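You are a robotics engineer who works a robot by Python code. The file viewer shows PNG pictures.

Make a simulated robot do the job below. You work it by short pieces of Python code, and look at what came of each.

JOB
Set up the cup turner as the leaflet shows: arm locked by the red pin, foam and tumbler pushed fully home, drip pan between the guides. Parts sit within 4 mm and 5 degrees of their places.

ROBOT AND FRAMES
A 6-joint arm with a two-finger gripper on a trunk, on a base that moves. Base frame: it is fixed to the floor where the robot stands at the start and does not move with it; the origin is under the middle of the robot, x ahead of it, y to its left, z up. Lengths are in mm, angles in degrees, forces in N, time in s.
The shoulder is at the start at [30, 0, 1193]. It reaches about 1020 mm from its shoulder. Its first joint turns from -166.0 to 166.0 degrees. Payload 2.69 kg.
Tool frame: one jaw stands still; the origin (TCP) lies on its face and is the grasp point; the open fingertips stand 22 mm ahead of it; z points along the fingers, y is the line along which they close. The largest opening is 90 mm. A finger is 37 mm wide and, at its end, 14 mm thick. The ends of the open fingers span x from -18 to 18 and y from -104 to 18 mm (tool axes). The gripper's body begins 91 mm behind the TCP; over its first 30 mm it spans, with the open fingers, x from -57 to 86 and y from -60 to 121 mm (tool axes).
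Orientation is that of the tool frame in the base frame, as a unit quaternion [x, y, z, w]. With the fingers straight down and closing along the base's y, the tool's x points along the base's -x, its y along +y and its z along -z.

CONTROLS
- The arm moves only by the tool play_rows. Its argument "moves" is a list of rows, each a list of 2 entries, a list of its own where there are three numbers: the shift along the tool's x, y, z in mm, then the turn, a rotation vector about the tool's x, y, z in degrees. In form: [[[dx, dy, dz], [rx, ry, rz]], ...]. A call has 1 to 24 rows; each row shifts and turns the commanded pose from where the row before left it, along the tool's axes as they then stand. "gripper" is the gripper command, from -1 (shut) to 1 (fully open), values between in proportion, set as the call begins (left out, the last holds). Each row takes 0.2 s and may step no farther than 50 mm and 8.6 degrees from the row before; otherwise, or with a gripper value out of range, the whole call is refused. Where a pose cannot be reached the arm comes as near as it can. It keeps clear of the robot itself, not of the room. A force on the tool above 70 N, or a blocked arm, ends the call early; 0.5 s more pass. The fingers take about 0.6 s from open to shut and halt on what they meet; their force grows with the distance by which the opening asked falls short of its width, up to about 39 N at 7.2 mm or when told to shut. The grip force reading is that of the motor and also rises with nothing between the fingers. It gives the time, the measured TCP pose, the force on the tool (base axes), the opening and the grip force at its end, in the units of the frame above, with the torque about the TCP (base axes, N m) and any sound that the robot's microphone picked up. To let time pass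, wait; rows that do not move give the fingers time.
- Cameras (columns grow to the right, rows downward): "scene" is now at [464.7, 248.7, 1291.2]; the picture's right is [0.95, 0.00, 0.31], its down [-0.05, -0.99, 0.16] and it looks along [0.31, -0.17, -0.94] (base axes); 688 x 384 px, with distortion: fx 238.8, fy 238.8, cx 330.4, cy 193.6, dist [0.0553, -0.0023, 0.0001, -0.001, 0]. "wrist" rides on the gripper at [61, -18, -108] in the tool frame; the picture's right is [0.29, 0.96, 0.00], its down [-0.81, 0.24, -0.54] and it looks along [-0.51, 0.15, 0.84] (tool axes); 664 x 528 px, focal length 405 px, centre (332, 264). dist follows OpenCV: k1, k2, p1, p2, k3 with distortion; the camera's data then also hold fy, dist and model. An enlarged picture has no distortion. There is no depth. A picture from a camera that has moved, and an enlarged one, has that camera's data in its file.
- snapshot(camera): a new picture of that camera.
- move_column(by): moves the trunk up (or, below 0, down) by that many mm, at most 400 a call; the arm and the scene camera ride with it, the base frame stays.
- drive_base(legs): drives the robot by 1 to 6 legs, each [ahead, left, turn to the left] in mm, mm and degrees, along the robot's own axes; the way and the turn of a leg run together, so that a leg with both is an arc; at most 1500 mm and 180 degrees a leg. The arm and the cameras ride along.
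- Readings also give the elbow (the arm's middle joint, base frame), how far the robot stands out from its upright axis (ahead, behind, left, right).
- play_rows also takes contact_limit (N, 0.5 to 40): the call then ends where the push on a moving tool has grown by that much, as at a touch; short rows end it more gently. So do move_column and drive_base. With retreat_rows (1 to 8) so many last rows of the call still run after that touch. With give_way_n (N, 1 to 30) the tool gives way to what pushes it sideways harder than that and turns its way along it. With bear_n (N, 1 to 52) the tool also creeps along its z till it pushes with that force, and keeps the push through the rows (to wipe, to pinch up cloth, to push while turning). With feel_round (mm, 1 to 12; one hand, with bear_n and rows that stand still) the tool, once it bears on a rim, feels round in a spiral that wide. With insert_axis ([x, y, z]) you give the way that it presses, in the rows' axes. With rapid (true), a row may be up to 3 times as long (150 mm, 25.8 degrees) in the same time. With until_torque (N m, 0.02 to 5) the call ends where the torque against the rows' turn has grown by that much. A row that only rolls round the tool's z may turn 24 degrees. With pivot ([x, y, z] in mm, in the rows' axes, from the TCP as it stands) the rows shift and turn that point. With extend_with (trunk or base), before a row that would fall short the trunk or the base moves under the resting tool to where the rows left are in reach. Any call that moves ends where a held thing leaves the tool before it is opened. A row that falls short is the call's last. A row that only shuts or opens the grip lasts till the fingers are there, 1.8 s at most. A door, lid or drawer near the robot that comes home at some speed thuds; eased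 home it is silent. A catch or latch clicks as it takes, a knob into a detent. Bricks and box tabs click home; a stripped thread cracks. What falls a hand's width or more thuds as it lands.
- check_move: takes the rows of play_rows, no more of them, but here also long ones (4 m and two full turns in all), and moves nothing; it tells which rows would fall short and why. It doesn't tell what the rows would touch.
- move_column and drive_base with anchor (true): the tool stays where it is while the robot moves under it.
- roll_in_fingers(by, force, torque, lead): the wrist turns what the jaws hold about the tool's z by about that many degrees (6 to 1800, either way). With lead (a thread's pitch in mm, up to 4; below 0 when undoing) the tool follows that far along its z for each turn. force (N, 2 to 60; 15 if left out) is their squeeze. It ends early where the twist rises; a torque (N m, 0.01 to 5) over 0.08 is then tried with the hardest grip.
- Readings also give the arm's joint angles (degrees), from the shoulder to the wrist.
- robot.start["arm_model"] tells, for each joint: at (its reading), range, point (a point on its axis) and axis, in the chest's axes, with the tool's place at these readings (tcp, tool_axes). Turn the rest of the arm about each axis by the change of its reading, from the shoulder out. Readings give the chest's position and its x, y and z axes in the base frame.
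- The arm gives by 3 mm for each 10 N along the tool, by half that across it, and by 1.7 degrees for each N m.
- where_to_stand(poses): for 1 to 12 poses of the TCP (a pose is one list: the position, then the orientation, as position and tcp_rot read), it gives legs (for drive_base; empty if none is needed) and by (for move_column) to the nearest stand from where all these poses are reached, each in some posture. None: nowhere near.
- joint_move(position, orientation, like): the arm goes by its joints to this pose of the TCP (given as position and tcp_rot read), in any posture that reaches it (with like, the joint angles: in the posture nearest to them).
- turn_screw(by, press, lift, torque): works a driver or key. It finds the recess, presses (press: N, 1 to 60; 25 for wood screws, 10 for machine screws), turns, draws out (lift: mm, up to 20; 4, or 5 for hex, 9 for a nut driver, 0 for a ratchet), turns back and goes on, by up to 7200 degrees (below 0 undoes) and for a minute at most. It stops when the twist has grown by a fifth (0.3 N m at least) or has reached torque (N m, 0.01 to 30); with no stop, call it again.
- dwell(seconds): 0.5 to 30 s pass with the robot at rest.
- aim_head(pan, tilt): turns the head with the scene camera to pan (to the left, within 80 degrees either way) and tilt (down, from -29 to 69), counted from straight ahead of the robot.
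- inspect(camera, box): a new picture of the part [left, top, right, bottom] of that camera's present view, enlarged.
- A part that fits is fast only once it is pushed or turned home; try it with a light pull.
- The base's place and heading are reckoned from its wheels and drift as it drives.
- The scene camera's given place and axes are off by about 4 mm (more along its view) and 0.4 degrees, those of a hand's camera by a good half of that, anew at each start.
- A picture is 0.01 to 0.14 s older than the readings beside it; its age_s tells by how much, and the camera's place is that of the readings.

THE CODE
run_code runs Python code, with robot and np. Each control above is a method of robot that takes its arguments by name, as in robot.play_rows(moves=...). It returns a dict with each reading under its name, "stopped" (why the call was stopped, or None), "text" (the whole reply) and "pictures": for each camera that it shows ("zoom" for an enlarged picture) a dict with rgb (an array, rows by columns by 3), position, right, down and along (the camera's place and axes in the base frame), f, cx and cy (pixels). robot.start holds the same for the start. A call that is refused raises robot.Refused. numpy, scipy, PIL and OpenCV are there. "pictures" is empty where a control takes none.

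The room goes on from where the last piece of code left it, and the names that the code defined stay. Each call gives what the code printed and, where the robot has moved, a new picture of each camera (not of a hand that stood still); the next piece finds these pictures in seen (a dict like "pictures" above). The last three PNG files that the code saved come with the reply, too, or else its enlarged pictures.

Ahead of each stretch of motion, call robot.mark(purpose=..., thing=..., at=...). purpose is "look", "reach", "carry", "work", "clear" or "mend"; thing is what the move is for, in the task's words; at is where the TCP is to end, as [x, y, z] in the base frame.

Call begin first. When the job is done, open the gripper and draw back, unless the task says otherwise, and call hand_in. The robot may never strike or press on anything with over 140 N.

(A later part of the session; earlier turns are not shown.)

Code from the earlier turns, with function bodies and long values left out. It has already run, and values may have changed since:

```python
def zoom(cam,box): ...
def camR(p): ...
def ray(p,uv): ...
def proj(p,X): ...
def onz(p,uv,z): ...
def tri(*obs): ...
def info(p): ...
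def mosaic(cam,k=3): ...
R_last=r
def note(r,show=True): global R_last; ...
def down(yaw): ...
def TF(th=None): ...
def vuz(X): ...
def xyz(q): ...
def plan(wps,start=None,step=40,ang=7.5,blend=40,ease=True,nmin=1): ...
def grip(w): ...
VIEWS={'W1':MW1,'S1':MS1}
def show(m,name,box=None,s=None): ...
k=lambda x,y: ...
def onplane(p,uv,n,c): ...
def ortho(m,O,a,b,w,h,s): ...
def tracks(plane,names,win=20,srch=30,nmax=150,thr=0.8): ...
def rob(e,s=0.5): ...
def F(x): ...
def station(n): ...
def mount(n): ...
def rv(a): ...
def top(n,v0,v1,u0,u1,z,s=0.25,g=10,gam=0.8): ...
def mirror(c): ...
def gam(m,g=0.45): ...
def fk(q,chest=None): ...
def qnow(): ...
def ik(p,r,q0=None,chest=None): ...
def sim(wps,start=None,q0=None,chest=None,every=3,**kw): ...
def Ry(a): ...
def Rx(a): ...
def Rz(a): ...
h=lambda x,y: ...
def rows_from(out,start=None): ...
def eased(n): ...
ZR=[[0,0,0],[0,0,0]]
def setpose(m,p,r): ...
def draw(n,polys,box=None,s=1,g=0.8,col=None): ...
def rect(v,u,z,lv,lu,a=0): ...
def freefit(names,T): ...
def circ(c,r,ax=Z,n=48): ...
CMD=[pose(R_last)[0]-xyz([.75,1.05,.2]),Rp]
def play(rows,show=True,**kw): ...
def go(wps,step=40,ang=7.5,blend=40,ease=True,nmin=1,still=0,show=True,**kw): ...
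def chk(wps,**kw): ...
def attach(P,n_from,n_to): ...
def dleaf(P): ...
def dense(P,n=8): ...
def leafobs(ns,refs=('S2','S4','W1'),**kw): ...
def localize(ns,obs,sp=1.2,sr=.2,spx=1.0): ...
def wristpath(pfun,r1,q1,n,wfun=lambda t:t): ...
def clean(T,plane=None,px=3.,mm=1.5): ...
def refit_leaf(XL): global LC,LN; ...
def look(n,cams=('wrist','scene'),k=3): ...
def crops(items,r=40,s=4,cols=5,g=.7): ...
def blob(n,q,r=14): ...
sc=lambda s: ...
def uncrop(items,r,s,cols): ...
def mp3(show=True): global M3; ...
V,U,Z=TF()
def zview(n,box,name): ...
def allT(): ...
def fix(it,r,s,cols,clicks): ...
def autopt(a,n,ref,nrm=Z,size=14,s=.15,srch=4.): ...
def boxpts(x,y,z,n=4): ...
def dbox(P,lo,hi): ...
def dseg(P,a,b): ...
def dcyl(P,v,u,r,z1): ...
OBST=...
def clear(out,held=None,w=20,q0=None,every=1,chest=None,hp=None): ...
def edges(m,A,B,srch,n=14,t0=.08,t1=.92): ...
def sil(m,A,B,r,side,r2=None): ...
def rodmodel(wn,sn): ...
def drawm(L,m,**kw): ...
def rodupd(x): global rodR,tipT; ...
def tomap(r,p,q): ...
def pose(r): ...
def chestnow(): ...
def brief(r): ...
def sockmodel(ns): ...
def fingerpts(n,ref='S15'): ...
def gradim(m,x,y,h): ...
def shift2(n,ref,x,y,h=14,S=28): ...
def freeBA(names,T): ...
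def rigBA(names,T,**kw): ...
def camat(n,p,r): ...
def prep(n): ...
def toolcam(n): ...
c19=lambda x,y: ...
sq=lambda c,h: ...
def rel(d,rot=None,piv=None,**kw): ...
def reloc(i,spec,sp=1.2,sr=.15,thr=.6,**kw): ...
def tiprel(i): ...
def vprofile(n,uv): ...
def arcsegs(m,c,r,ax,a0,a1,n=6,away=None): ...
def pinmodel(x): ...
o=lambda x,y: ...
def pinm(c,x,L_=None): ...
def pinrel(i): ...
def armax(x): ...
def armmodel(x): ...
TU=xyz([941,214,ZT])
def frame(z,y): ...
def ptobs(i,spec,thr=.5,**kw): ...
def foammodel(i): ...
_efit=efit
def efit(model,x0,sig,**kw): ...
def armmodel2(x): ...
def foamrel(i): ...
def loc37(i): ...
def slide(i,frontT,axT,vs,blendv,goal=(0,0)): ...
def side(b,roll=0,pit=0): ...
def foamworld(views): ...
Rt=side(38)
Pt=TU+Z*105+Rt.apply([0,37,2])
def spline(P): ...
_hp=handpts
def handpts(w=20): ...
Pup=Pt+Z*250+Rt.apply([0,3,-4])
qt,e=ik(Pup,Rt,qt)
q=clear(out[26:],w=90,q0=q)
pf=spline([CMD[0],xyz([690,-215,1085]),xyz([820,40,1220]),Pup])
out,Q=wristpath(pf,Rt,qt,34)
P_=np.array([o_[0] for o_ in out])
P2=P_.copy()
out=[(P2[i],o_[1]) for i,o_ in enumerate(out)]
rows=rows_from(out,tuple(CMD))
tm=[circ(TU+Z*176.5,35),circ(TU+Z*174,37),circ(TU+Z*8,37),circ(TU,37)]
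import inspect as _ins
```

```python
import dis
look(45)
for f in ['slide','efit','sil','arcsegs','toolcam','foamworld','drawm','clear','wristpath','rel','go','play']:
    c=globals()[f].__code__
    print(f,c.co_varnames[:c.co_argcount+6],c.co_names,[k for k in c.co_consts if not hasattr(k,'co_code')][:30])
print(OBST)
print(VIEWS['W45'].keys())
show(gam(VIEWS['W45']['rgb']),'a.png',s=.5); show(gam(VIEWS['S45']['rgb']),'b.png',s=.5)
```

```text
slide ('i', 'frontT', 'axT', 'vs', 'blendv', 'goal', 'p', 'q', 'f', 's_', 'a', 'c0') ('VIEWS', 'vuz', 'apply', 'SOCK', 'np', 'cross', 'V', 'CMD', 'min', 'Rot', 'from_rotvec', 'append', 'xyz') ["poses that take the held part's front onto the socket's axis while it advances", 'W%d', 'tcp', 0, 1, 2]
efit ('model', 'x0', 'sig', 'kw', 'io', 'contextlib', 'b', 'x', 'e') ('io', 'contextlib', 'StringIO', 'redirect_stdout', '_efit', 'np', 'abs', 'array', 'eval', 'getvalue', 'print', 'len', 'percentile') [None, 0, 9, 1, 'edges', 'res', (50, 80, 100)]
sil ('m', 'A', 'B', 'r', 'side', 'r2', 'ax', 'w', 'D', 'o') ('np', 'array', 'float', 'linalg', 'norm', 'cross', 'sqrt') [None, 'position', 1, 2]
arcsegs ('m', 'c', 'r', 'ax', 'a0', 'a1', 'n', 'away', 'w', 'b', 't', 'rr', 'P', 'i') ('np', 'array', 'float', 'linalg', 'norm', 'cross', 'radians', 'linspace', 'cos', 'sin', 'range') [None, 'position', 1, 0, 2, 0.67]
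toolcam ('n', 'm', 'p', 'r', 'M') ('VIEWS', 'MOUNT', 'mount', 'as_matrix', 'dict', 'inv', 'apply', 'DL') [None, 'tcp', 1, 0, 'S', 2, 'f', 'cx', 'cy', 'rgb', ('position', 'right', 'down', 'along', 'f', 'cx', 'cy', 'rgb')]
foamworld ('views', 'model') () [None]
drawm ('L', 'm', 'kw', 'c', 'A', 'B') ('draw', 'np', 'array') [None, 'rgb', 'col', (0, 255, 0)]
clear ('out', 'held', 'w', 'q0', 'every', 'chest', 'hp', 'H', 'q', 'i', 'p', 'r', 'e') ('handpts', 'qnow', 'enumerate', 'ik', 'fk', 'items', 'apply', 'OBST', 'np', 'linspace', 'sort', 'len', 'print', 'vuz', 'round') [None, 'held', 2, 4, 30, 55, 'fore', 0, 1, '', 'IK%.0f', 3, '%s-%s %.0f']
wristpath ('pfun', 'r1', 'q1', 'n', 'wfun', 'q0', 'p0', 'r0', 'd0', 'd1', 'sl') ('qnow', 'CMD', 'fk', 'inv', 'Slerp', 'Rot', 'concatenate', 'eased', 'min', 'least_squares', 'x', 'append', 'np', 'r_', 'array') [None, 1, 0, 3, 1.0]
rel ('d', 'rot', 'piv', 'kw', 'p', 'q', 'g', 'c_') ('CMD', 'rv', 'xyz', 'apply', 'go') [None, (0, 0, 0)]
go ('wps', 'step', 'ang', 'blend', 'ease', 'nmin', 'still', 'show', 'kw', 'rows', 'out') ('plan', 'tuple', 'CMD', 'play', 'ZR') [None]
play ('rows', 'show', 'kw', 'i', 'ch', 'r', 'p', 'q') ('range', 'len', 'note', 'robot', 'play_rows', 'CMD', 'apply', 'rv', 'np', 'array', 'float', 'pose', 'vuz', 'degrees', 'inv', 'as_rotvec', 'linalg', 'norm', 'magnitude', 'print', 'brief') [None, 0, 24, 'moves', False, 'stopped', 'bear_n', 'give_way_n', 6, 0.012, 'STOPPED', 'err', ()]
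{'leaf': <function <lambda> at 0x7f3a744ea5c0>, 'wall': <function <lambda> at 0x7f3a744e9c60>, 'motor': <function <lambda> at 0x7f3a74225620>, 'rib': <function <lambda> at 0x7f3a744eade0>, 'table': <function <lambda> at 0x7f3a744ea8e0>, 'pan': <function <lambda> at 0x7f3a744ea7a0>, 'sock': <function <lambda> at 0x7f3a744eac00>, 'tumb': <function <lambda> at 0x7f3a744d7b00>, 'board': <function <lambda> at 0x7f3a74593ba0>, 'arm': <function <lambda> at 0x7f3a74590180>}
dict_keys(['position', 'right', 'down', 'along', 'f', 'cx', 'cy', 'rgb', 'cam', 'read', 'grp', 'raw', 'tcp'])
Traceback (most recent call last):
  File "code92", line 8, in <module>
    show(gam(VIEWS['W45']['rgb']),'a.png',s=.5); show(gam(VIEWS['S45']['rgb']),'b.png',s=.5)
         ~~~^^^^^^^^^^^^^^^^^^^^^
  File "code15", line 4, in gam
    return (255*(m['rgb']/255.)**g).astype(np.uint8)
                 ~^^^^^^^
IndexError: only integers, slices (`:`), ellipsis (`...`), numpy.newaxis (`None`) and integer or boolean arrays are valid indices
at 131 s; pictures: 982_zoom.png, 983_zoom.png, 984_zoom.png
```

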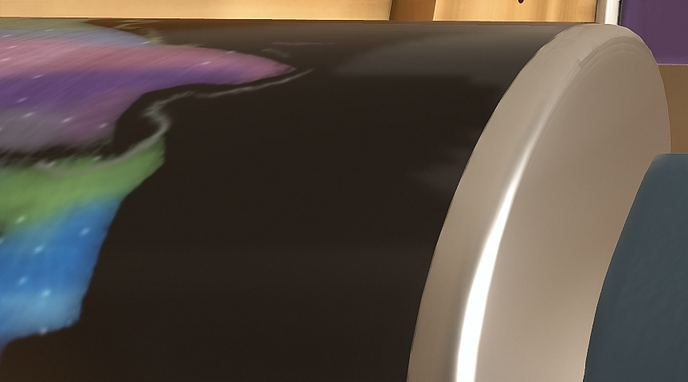

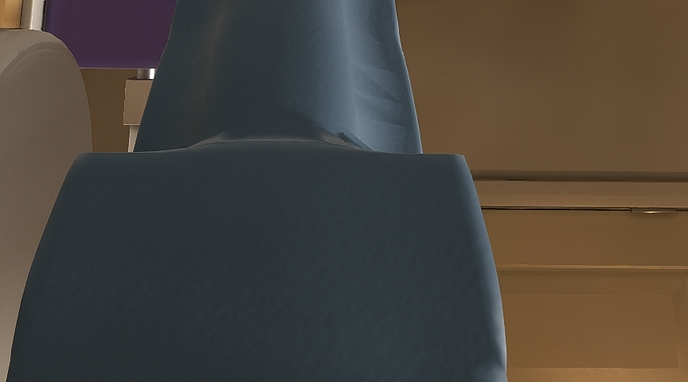

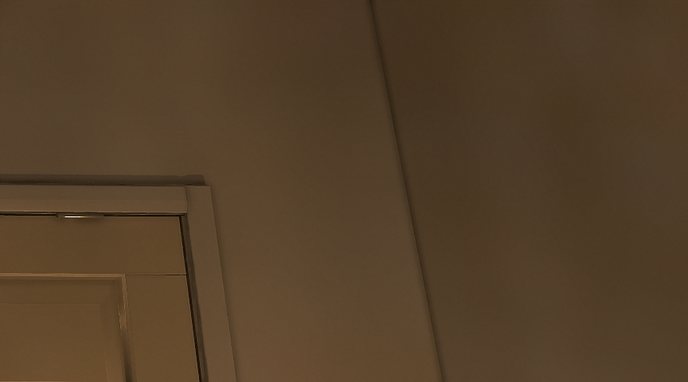

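```python
def tumbpolys(m,base,ax,r=37,H=176.5):
    L=[circ(base,r,ax),circ(base+ax*H,r,ax)]
    for s_ in (1,-1):
        L.append(np.array(sil(m,base,base+ax*H,r,s_)))
    return L
for n,fn in (('W45','a.png'),('S45','b.png')):
    m=VIEWS[n]
    print(m['rgb'].shape, sil(m,TU,TU+Z*176.5,37,1))
    im=draw(n,tumbpolys(m,TU,Z),s=.5)
    print(type(im))
```

```text
(1584, 1992, 3) (array([832.96, 409.38, 838.8 ]), array([ 832.96,  409.38, 1015.3 ]))
<class 'numpy.ndarray'>
(1152, 2064, 3) (array([832.74, 436.52, 838.8 ]), array([ 832.74,  436.52, 1015.3 ]))
<class 'numpy.ndarray'>
at 131 s; pictures: none, as the robot has not moved
```

```python
from PIL import Image
def sv(im,fn): Image.fromarray(im).save(fn)
for n,fn in (('W45','a.png'),('S45','b.png')):
    sv(draw(n,tumbpolys(VIEWS[n],TU,Z),s=.5),fn)
```

```text
at 131 s; pictures: a.png, b.png
```

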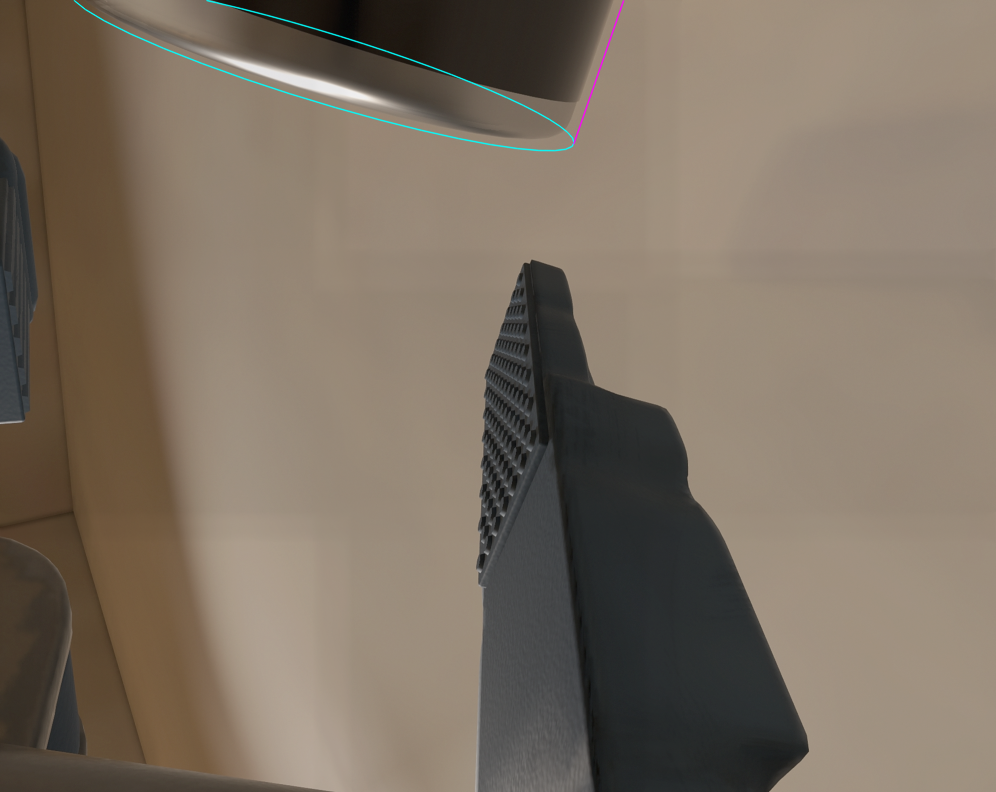

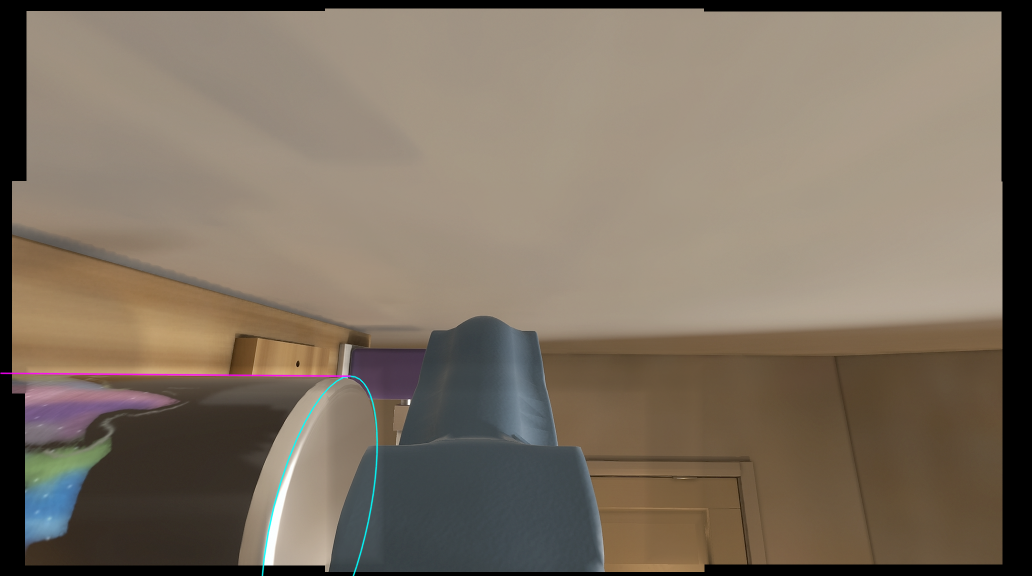

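```python
p,r=VIEWS['W45']['tcp']
print(vuz(p), r.inv().apply(TU+Z*176.5-p), r.inv().apply(Z))
print('cmd',CMD[1].inv().apply(TU+Z*176.5-CMD[0]))
print(np.degrees((CMD[1].inv()*r).as_rotvec()))
print(R_last['text'])
sv(draw('W45',tumbpolys(VIEWS['W45'],TU,Z),box=(0,0,1400,400),s=1),'a.png')
```

```text
[ 970.37  237.74 1060.8 ] [ 45.58 -37.66   0.39] [-1. -0. -0.]
cmd [ 46.5 -41.   -2. ]
[-0.52  0.13 -0.13]
clock: 130.9
position: [890.7, 455.4, 1060.8]
tcp_rot: [0.232, 0.669, -0.233, 0.667]
wrist_force: [0.3, 0.7, -0.3]
moment: [0.01, -0.01, 0.02]
gripper_width: 89.8
grasp_force: 0.1
joint angles: [-44.7, 42.2, 0.0, 93.8, -94.8, 85.2, 136.3]
elbow: [496.6, 396.8, 1309.3]
joints allow a turn about the tool's z of: [30.0, -300.0]
trunk travel left (down, up): [-101.0, 439.0]
robot x, y, heading: [249.5, 187.9, 0.2]
stands out: [667.0, 270.0, 485.0, 270.0]
chest position: [256.0, 187.7, 1031.9]
chest axes: [[1.0, 0.0026, -0.0028], [-0.0027, 1.0, -0.0022], [0.0028, 0.0022, 1.0]]
head pan, tilt: [0.0, 25.9]
at 131 s; pictures: a.png
```

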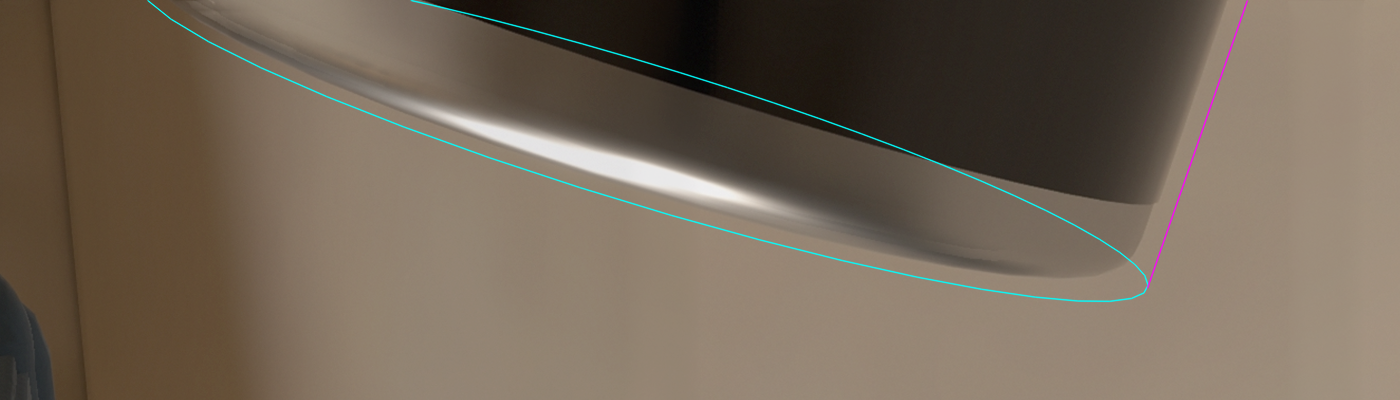

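```python
robot.mark(purpose='reach',thing='tumbler',at=[float(x) for x in Pt])
ty=Rt.apply([0,1,0])
p0=CMD[0].copy()
r=go([(p0+ty*1.5-Z*18,Rt),(p0+ty*1.5-Z*55,Rt)],step=12,blend=10,contact_limit=3)
look(46)
p,q=VIEWS['W46']['tcp']
print(vuz(p), q.inv().apply(TU+Z*176.5-p))
for n,fn in (('W46','a.png'),('S46','b.png')):
    sv(draw(n,tumbpolys(VIEWS[n],TU,Z),s=.5),fn)
```

```text
clock: 133.6; wrist_force: [-0.2, -1.0, -0.4]; moment: [-0.02, 0.0, 0.0]; gripper_width: 89.8; grasp_force: 0.1; joint angles: [-44.7, 47.5, 0.0, 93.5, -95.2, 85.7, 141.3]; stands out: [668.0, 270.0, 485.0, 270.0]
vuz [ 973.04  239.07 1007.9 ] F [-0.42 -0.93 -0.4 ] M [-0.02  0.    0.  ]
err [-2.68  0.48  1.1 ] [-0.02  0.11  0.49]
[ 973.04  239.07 1007.9 ] [ -7.33 -40.7   -0.33]
at 134 s; pictures: scene, wrist, a.png, b.png
```

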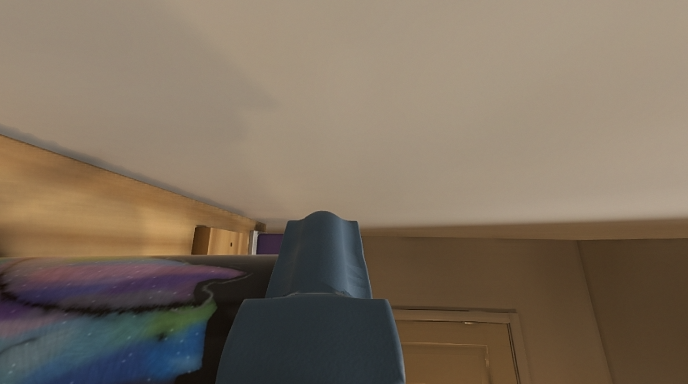

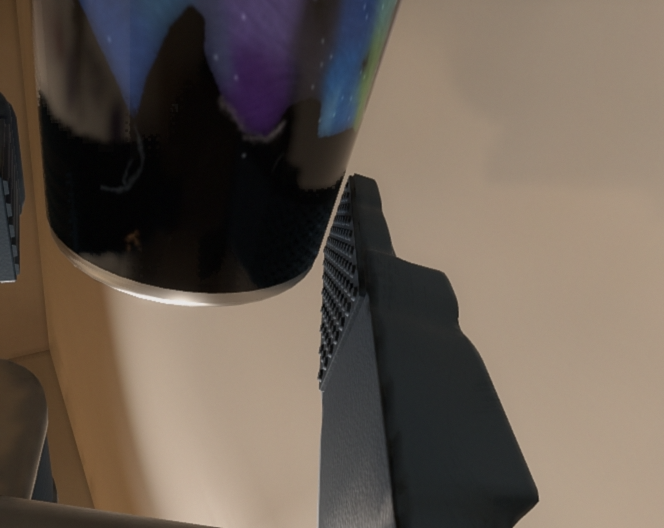

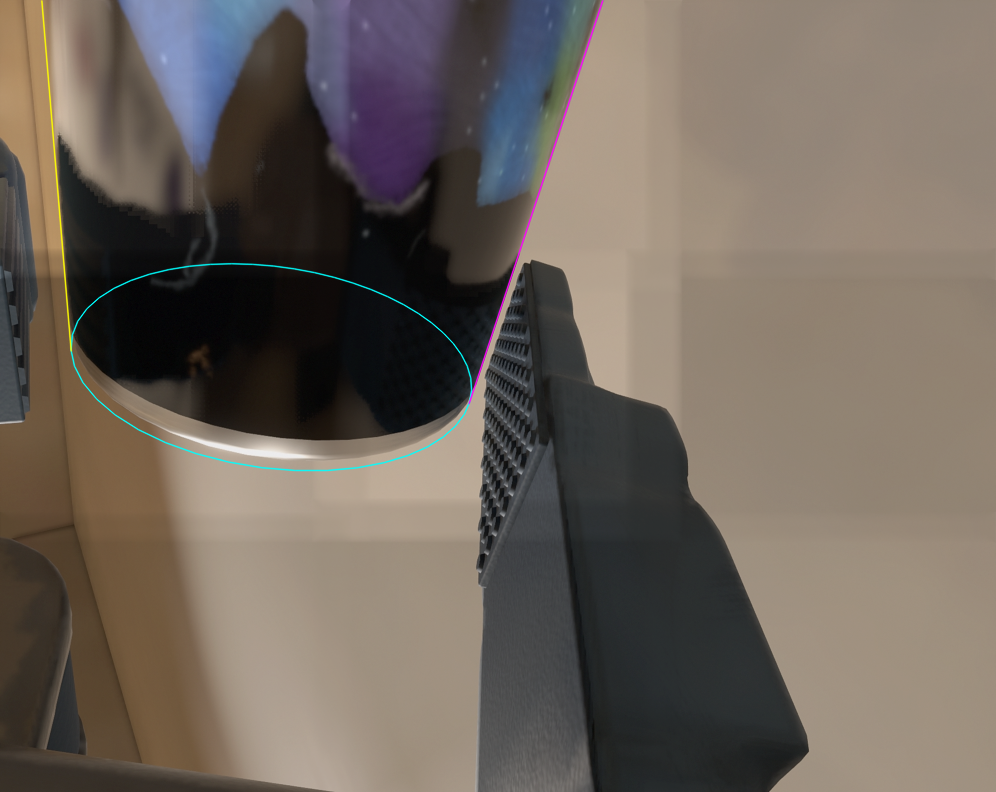

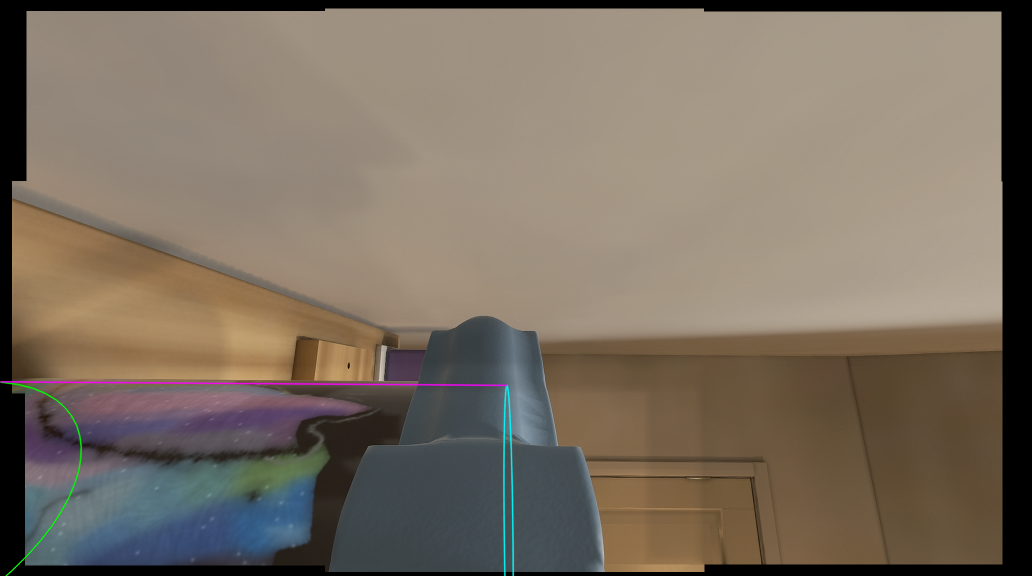

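```python
tz=Rt.apply([0,0,1])
p0=CMD[0].copy()
r=go([(p0-Z*45+tz*2.5-ty*0.5,Rt),(p0-Z*64+tz*3-ty*2.7,Rt)],step=12,blend=10,contact_limit=3)
look(47)
p,q=VIEWS['W47']['tcp']
print(vuz(p), q.inv().apply(TU+Z*105-p), q.inv().apply(Z))
for n,fn in (('W47','a.png'),('S47','b.png')):
    sv(draw(n,tumbpolys(VIEWS[n],TU,Z),s=.5),fn)
```

```text
clock: 136.8; wrist_force: [-0.2, 0.2, -0.8]; moment: [0.01, 0.02, -0.01]; gripper_width: 89.8; grasp_force: 0.0; joint angles: [-44.5, 54.2, 0.0, 92.5, -95.8, 86.1, 146.9]; stands out: [668.0, 270.0, 482.0, 270.0]
vuz [973.35 236.85 944.3 ] F [-0.15  0.24 -0.8 ] M [ 0.01  0.02 -0.01]
err [-2.1   2.28  1.5 ] [0.04 0.36 0.6 ]
[973.35 236.85 944.3 ] [  0.69 -39.53  -2.32] [-1. -0. -0.]
at 137 s; pictures: scene, wrist, a.png, b.png
```

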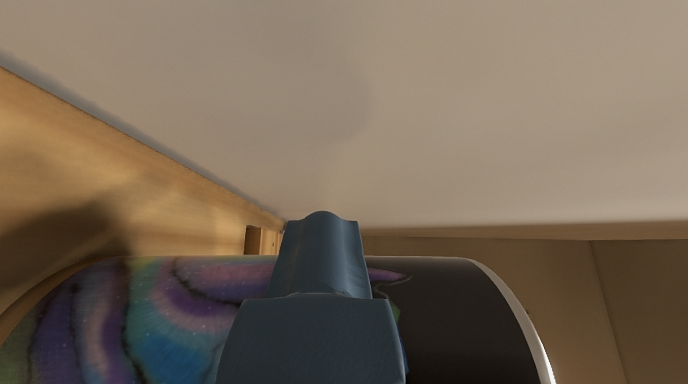

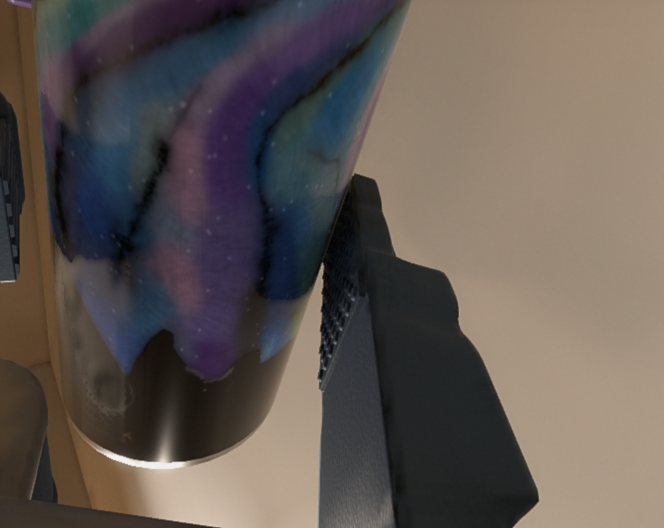

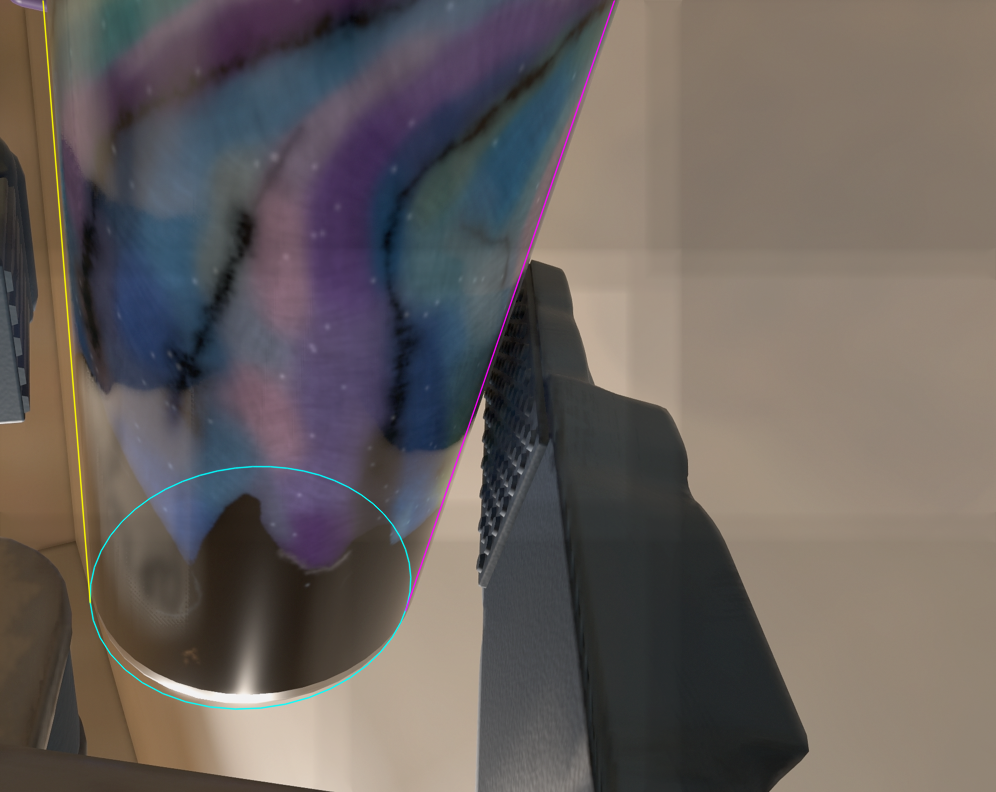

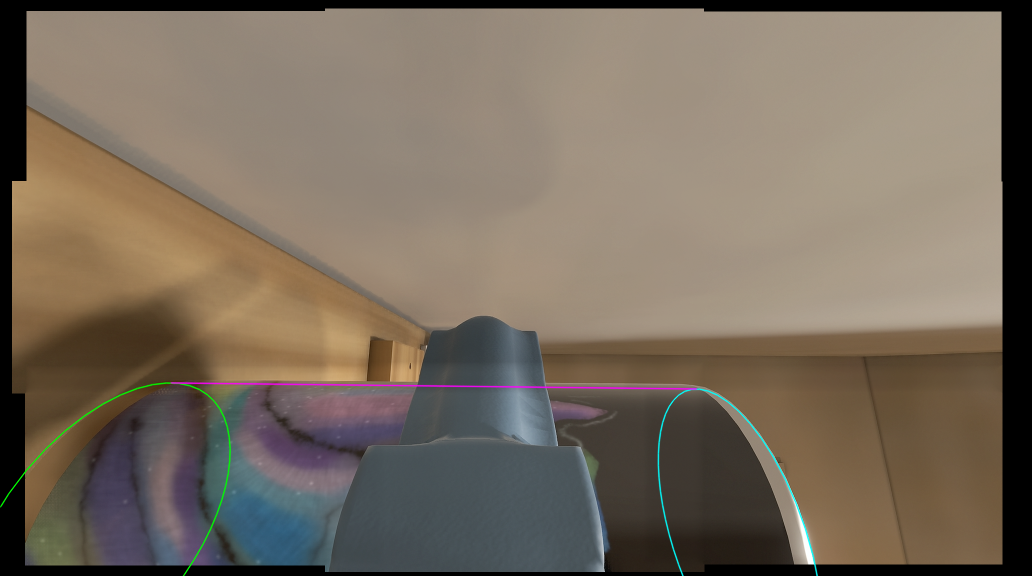

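```python
r=play([[[0,-2,2],[0,0,0]]])
r=play([ZR]*4,gripper=-1)
look(48)
for n,fn in (('W48','a.png'),('S48','b.png')):
    sv(draw(n,tumbpolys(VIEWS[n],TU,Z),s=.5),fn)
```

```text
clock: 137.4; wrist_force: [-0.6, -0.8, 0.1]; moment: [0.0, 0.0, -0.01]; gripper_width: 89.8; grasp_force: 0.0; joint angles: [-44.1, 53.9, 0.0, 93.0, -96.1, 85.9, 147.2]; stands out: [669.0, 270.0, 478.0, 270.0]
vuz [972.63 231.57 944.9 ] F [-0.77 -0.64  0.1 ] M [ 0.    0.   -0.01]
err [-2.47 -0.19  2.1 ] [0.02 0.18 0.52]
clock: 138.8; wrist_force: [0.2, -1.3, 3.0]; mean force: [-0.32, -0.39, 1.51]; moment: [-0.01, 0.04, 0.03]; gripper_width: 79.4; grasp_force: 39.1; joint angles: [-44.1, 53.9, 0.0, 92.9, -96.1, 86.0, 147.0]; stands out: [669.0, 270.0, 478.0, 270.0]
vuz [972.48 231.81 945.4 ] F [-0.4  -0.31  1.51] M [-0.    0.04  0.03]
err [-2.62  0.05  2.6 ] [-0.05  0.22  0.6 ]
at 139 s; pictures: scene, wrist, a.png, b.png
```

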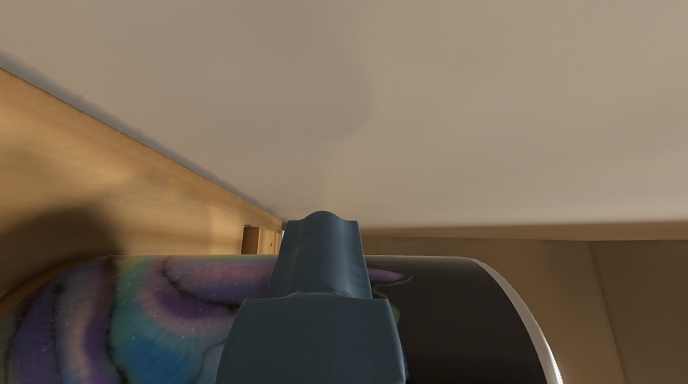

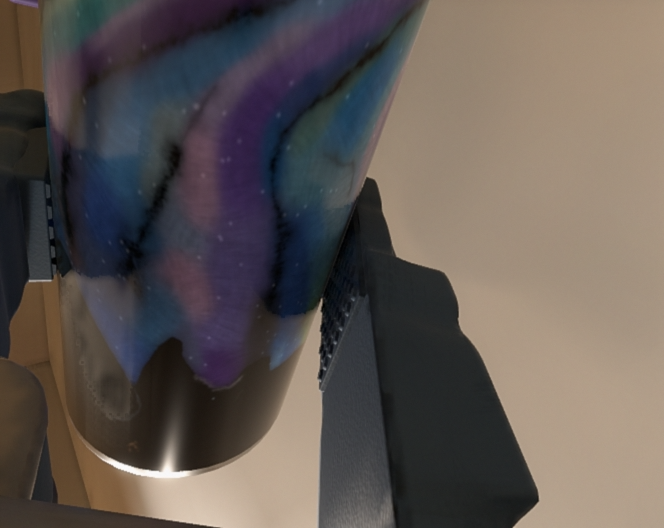

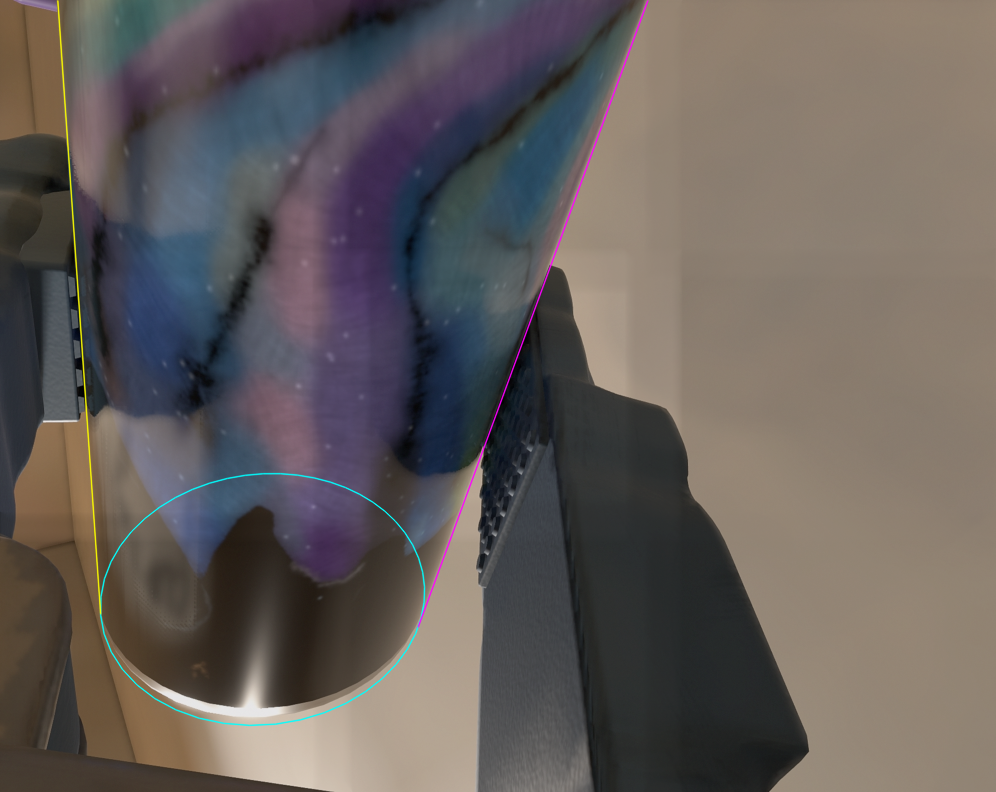

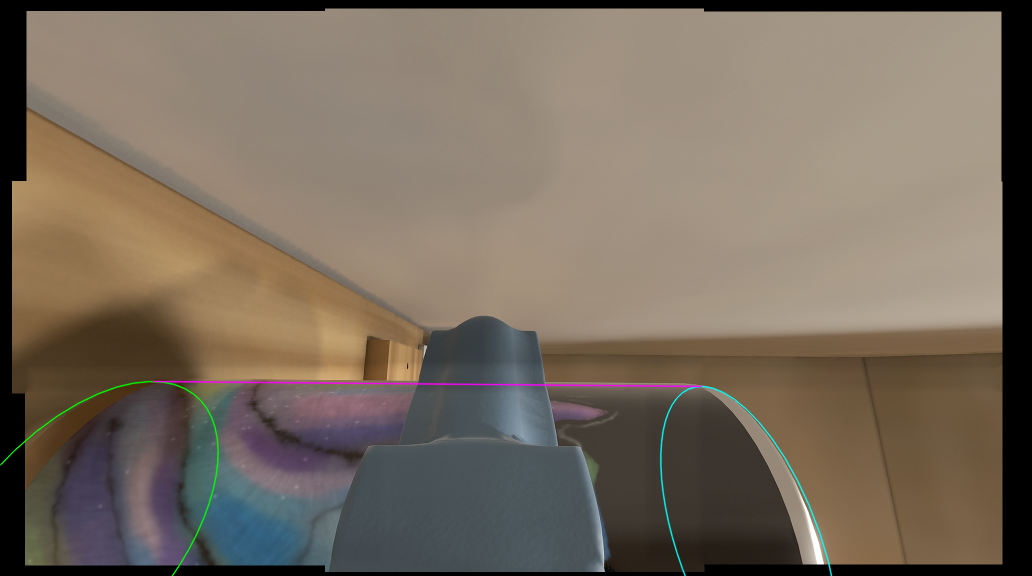

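```python
import linecache
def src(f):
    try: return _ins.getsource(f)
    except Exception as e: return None
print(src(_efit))
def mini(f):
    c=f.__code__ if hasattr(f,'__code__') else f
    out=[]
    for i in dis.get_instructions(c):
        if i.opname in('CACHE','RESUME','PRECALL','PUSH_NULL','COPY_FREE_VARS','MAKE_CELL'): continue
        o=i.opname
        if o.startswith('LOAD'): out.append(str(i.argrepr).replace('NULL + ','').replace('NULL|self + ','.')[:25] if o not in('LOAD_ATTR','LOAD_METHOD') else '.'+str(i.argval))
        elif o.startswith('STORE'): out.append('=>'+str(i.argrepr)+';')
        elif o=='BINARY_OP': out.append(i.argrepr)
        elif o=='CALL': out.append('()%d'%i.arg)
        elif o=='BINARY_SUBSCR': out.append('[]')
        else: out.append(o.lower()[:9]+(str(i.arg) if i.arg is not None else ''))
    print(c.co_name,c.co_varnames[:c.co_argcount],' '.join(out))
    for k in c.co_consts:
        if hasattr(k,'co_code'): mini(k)
mini(foamworld); print(); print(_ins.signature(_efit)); mini(_efit); print(); mini(slide); print(); mini(clear); print(); mini(wristpath); print(); mini(play); mini(arcsegs)
```

```text
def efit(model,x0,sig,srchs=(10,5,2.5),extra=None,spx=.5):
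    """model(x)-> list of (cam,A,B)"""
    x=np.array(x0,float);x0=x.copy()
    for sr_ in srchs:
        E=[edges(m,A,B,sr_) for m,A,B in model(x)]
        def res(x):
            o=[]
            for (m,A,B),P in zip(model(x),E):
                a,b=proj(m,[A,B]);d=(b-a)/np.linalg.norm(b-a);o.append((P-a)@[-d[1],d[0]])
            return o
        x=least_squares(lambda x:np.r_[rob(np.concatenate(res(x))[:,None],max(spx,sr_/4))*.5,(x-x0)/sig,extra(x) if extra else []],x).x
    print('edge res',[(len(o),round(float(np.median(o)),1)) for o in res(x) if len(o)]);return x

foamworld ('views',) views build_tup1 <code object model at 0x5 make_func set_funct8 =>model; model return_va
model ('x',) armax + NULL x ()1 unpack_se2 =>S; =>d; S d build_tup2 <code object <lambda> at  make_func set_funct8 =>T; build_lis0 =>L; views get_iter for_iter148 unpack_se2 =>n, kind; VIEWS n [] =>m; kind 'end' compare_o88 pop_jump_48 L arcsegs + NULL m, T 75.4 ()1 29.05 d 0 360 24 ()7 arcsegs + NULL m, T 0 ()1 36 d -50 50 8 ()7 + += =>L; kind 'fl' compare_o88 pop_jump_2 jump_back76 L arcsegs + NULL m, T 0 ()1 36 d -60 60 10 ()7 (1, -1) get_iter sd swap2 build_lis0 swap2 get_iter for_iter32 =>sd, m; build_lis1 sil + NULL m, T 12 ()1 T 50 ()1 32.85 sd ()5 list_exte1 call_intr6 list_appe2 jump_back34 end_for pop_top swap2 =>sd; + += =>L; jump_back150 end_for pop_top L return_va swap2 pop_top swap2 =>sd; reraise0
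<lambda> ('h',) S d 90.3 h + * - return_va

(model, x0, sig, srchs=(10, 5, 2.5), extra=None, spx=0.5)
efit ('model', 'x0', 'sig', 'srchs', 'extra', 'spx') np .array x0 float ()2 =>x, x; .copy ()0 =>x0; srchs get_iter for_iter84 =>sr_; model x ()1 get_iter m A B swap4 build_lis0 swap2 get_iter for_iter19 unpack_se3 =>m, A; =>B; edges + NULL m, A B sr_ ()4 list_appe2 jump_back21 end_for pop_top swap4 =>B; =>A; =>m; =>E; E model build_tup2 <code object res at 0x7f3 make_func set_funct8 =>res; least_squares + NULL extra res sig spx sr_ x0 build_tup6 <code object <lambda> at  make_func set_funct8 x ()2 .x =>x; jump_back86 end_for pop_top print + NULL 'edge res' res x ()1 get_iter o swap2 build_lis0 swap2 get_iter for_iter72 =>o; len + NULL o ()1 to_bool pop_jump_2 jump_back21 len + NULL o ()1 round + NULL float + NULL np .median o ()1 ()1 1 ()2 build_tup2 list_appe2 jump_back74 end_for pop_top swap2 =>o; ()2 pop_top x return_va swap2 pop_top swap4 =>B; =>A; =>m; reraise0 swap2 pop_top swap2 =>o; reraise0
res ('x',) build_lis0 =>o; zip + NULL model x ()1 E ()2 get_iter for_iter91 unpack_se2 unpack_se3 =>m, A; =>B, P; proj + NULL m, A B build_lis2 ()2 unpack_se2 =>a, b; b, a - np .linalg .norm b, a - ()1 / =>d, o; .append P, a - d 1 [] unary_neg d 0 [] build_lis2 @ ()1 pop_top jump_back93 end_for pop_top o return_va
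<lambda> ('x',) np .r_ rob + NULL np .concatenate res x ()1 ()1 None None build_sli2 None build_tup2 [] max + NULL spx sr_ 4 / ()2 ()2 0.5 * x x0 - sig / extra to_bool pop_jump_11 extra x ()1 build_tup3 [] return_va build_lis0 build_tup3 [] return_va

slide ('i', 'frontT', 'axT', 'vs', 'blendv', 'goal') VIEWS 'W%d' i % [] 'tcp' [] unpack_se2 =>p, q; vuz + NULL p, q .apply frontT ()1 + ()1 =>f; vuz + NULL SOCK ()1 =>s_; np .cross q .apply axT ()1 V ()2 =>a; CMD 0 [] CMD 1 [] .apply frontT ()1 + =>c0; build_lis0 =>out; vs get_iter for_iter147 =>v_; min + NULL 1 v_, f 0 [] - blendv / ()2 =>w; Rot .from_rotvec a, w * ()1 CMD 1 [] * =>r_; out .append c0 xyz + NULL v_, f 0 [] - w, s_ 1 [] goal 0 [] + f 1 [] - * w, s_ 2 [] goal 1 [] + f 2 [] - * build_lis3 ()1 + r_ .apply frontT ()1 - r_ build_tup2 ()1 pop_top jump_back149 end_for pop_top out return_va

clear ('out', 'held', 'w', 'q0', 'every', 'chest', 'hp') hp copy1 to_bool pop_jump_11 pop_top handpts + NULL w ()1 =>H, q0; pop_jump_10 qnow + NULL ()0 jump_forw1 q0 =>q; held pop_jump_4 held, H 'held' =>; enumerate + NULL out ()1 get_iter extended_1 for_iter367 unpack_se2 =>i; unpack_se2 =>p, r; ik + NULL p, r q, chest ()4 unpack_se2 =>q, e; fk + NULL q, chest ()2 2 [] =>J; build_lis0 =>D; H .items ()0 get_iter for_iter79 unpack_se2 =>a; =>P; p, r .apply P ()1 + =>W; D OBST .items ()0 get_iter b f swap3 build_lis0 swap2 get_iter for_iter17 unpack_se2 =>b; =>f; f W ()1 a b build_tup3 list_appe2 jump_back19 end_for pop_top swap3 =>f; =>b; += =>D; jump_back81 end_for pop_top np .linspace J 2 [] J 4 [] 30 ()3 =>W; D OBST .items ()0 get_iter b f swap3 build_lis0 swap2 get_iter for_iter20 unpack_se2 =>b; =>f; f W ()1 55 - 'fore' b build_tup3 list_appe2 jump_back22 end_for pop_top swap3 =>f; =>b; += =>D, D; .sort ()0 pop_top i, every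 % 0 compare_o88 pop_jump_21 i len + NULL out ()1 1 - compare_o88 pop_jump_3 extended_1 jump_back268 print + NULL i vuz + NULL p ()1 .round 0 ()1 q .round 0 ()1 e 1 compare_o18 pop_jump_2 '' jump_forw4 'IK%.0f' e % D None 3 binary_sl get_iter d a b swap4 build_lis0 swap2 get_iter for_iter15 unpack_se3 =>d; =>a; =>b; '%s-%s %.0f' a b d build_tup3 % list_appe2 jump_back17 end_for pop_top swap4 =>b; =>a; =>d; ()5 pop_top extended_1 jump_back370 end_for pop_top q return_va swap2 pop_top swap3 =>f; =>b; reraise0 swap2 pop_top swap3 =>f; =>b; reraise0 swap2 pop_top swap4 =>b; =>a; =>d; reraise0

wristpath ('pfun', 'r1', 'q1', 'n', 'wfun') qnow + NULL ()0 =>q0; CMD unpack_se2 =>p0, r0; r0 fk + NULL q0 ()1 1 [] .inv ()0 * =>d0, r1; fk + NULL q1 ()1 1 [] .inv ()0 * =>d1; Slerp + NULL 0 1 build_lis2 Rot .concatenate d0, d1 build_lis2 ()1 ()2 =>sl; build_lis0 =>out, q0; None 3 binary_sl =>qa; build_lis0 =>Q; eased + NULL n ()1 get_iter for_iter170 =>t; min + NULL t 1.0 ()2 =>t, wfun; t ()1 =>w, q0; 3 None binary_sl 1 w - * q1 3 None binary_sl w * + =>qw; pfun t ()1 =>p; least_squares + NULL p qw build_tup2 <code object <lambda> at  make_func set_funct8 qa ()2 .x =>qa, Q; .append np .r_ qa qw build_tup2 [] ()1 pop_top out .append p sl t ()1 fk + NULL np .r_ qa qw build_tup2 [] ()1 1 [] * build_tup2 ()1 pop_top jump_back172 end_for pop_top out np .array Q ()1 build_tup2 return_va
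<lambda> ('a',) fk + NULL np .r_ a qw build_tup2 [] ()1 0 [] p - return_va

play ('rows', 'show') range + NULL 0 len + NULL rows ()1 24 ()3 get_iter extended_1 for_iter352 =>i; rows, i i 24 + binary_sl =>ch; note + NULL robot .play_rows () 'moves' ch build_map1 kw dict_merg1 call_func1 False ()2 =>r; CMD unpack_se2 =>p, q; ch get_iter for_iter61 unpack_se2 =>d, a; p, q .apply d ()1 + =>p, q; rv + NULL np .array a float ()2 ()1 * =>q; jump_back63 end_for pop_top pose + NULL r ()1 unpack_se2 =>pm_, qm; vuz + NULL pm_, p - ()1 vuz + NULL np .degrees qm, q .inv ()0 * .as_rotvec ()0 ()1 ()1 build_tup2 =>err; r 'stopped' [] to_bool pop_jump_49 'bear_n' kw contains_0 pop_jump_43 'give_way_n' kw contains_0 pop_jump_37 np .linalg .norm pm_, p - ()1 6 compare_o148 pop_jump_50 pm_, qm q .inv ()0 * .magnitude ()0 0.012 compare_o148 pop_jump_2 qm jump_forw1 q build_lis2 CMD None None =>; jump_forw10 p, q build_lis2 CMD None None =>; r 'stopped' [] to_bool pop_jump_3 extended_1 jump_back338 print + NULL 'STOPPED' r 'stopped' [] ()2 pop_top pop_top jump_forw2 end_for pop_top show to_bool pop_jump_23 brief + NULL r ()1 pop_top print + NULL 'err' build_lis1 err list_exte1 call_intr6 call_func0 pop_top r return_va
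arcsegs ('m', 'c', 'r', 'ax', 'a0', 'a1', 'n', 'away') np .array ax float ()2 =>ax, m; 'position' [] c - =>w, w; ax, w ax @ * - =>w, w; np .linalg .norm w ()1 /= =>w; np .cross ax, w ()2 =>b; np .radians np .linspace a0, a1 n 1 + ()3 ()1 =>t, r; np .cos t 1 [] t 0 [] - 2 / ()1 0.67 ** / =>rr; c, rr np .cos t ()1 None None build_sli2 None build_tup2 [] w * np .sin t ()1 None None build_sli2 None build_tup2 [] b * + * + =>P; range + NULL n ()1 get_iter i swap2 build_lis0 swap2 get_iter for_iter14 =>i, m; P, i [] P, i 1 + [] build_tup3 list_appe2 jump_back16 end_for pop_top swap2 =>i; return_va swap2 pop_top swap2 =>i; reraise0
at 139 s; pictures: none, as the robot has not moved
```

```python
def tax(x):
    d=np.array([1,np.tan(np.radians(x[2])),np.tan(np.radians(x[3]))]);d/=np.linalg.norm(d)
    return np.array([0,x[0],x[1]]),d
def tumbhand(i):
    mw,ms=toolcam('W%d'%i),toolcam('S%d'%i)
    def model(x):
        c,d=tax(x);T=lambda h:c+d*h;r=x[4]
        L=[(mw,*sil(mw,T(a),T(b),r,s_)) for s_ in(1,-1) for a,b in((-62,-35),(30,45),(45,56))]
        s_=max((1,-1),key=lambda s:sil(ms,T(0),T(10),r,s)[0][2])
        L+=[(ms,*sil(ms,T(a),T(b),r,s_)) for a,b in((-62,-42),(-42,-22),(25,50),(50,75),(75,98))]
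        return L
    return model
def fitT(i,x0=(-36,-4,0,0,37),sr=.3):
    x=efit(tumbhand(i),x0,np.array([5,5,3,3,sr]),srchs=(16,8,4,2.5));print(x.round(2));return x
p,q=VIEWS['W48']['tcp'];print(q.inv().apply(TU-p), q.inv().apply(Z))
xT=fitT(48,(-35.5,-5,0,0,37))
p,q=VIEWS['W47']['tcp'];print(q.inv().apply(TU-p), q.inv().apply(Z))
x47=fitT(47,(-39,-2,0,0,37))
def dm(i,L,cam,fn,**kw):
    m=toolcam(cam+str(i))
    sv(draw(m,[np.array([A,B]) for c,A,B in L if c['rgb'] is m['rgb']],col=(0,255,0),**kw),fn)
L=tumbhand(48)(xT)
dm(48,L,'W','a.png',s=.5);dm(48,L,'S','b.png',s=.5)
```

```text
[106.74 -35.33  -5.53] [-1. -0. -0.]
edges 10 res [0.05 0.1  0.5 ]
[-36.21  -4.3    0.27   0.03  37.43]
[105.69 -39.05  -1.86] [-1. -0. -0.]
edges 10 res [0.  0.2 0.4]
[-39.09  -1.33   0.18   0.01  37.42]
at 139 s; pictures: a.png, b.png
```

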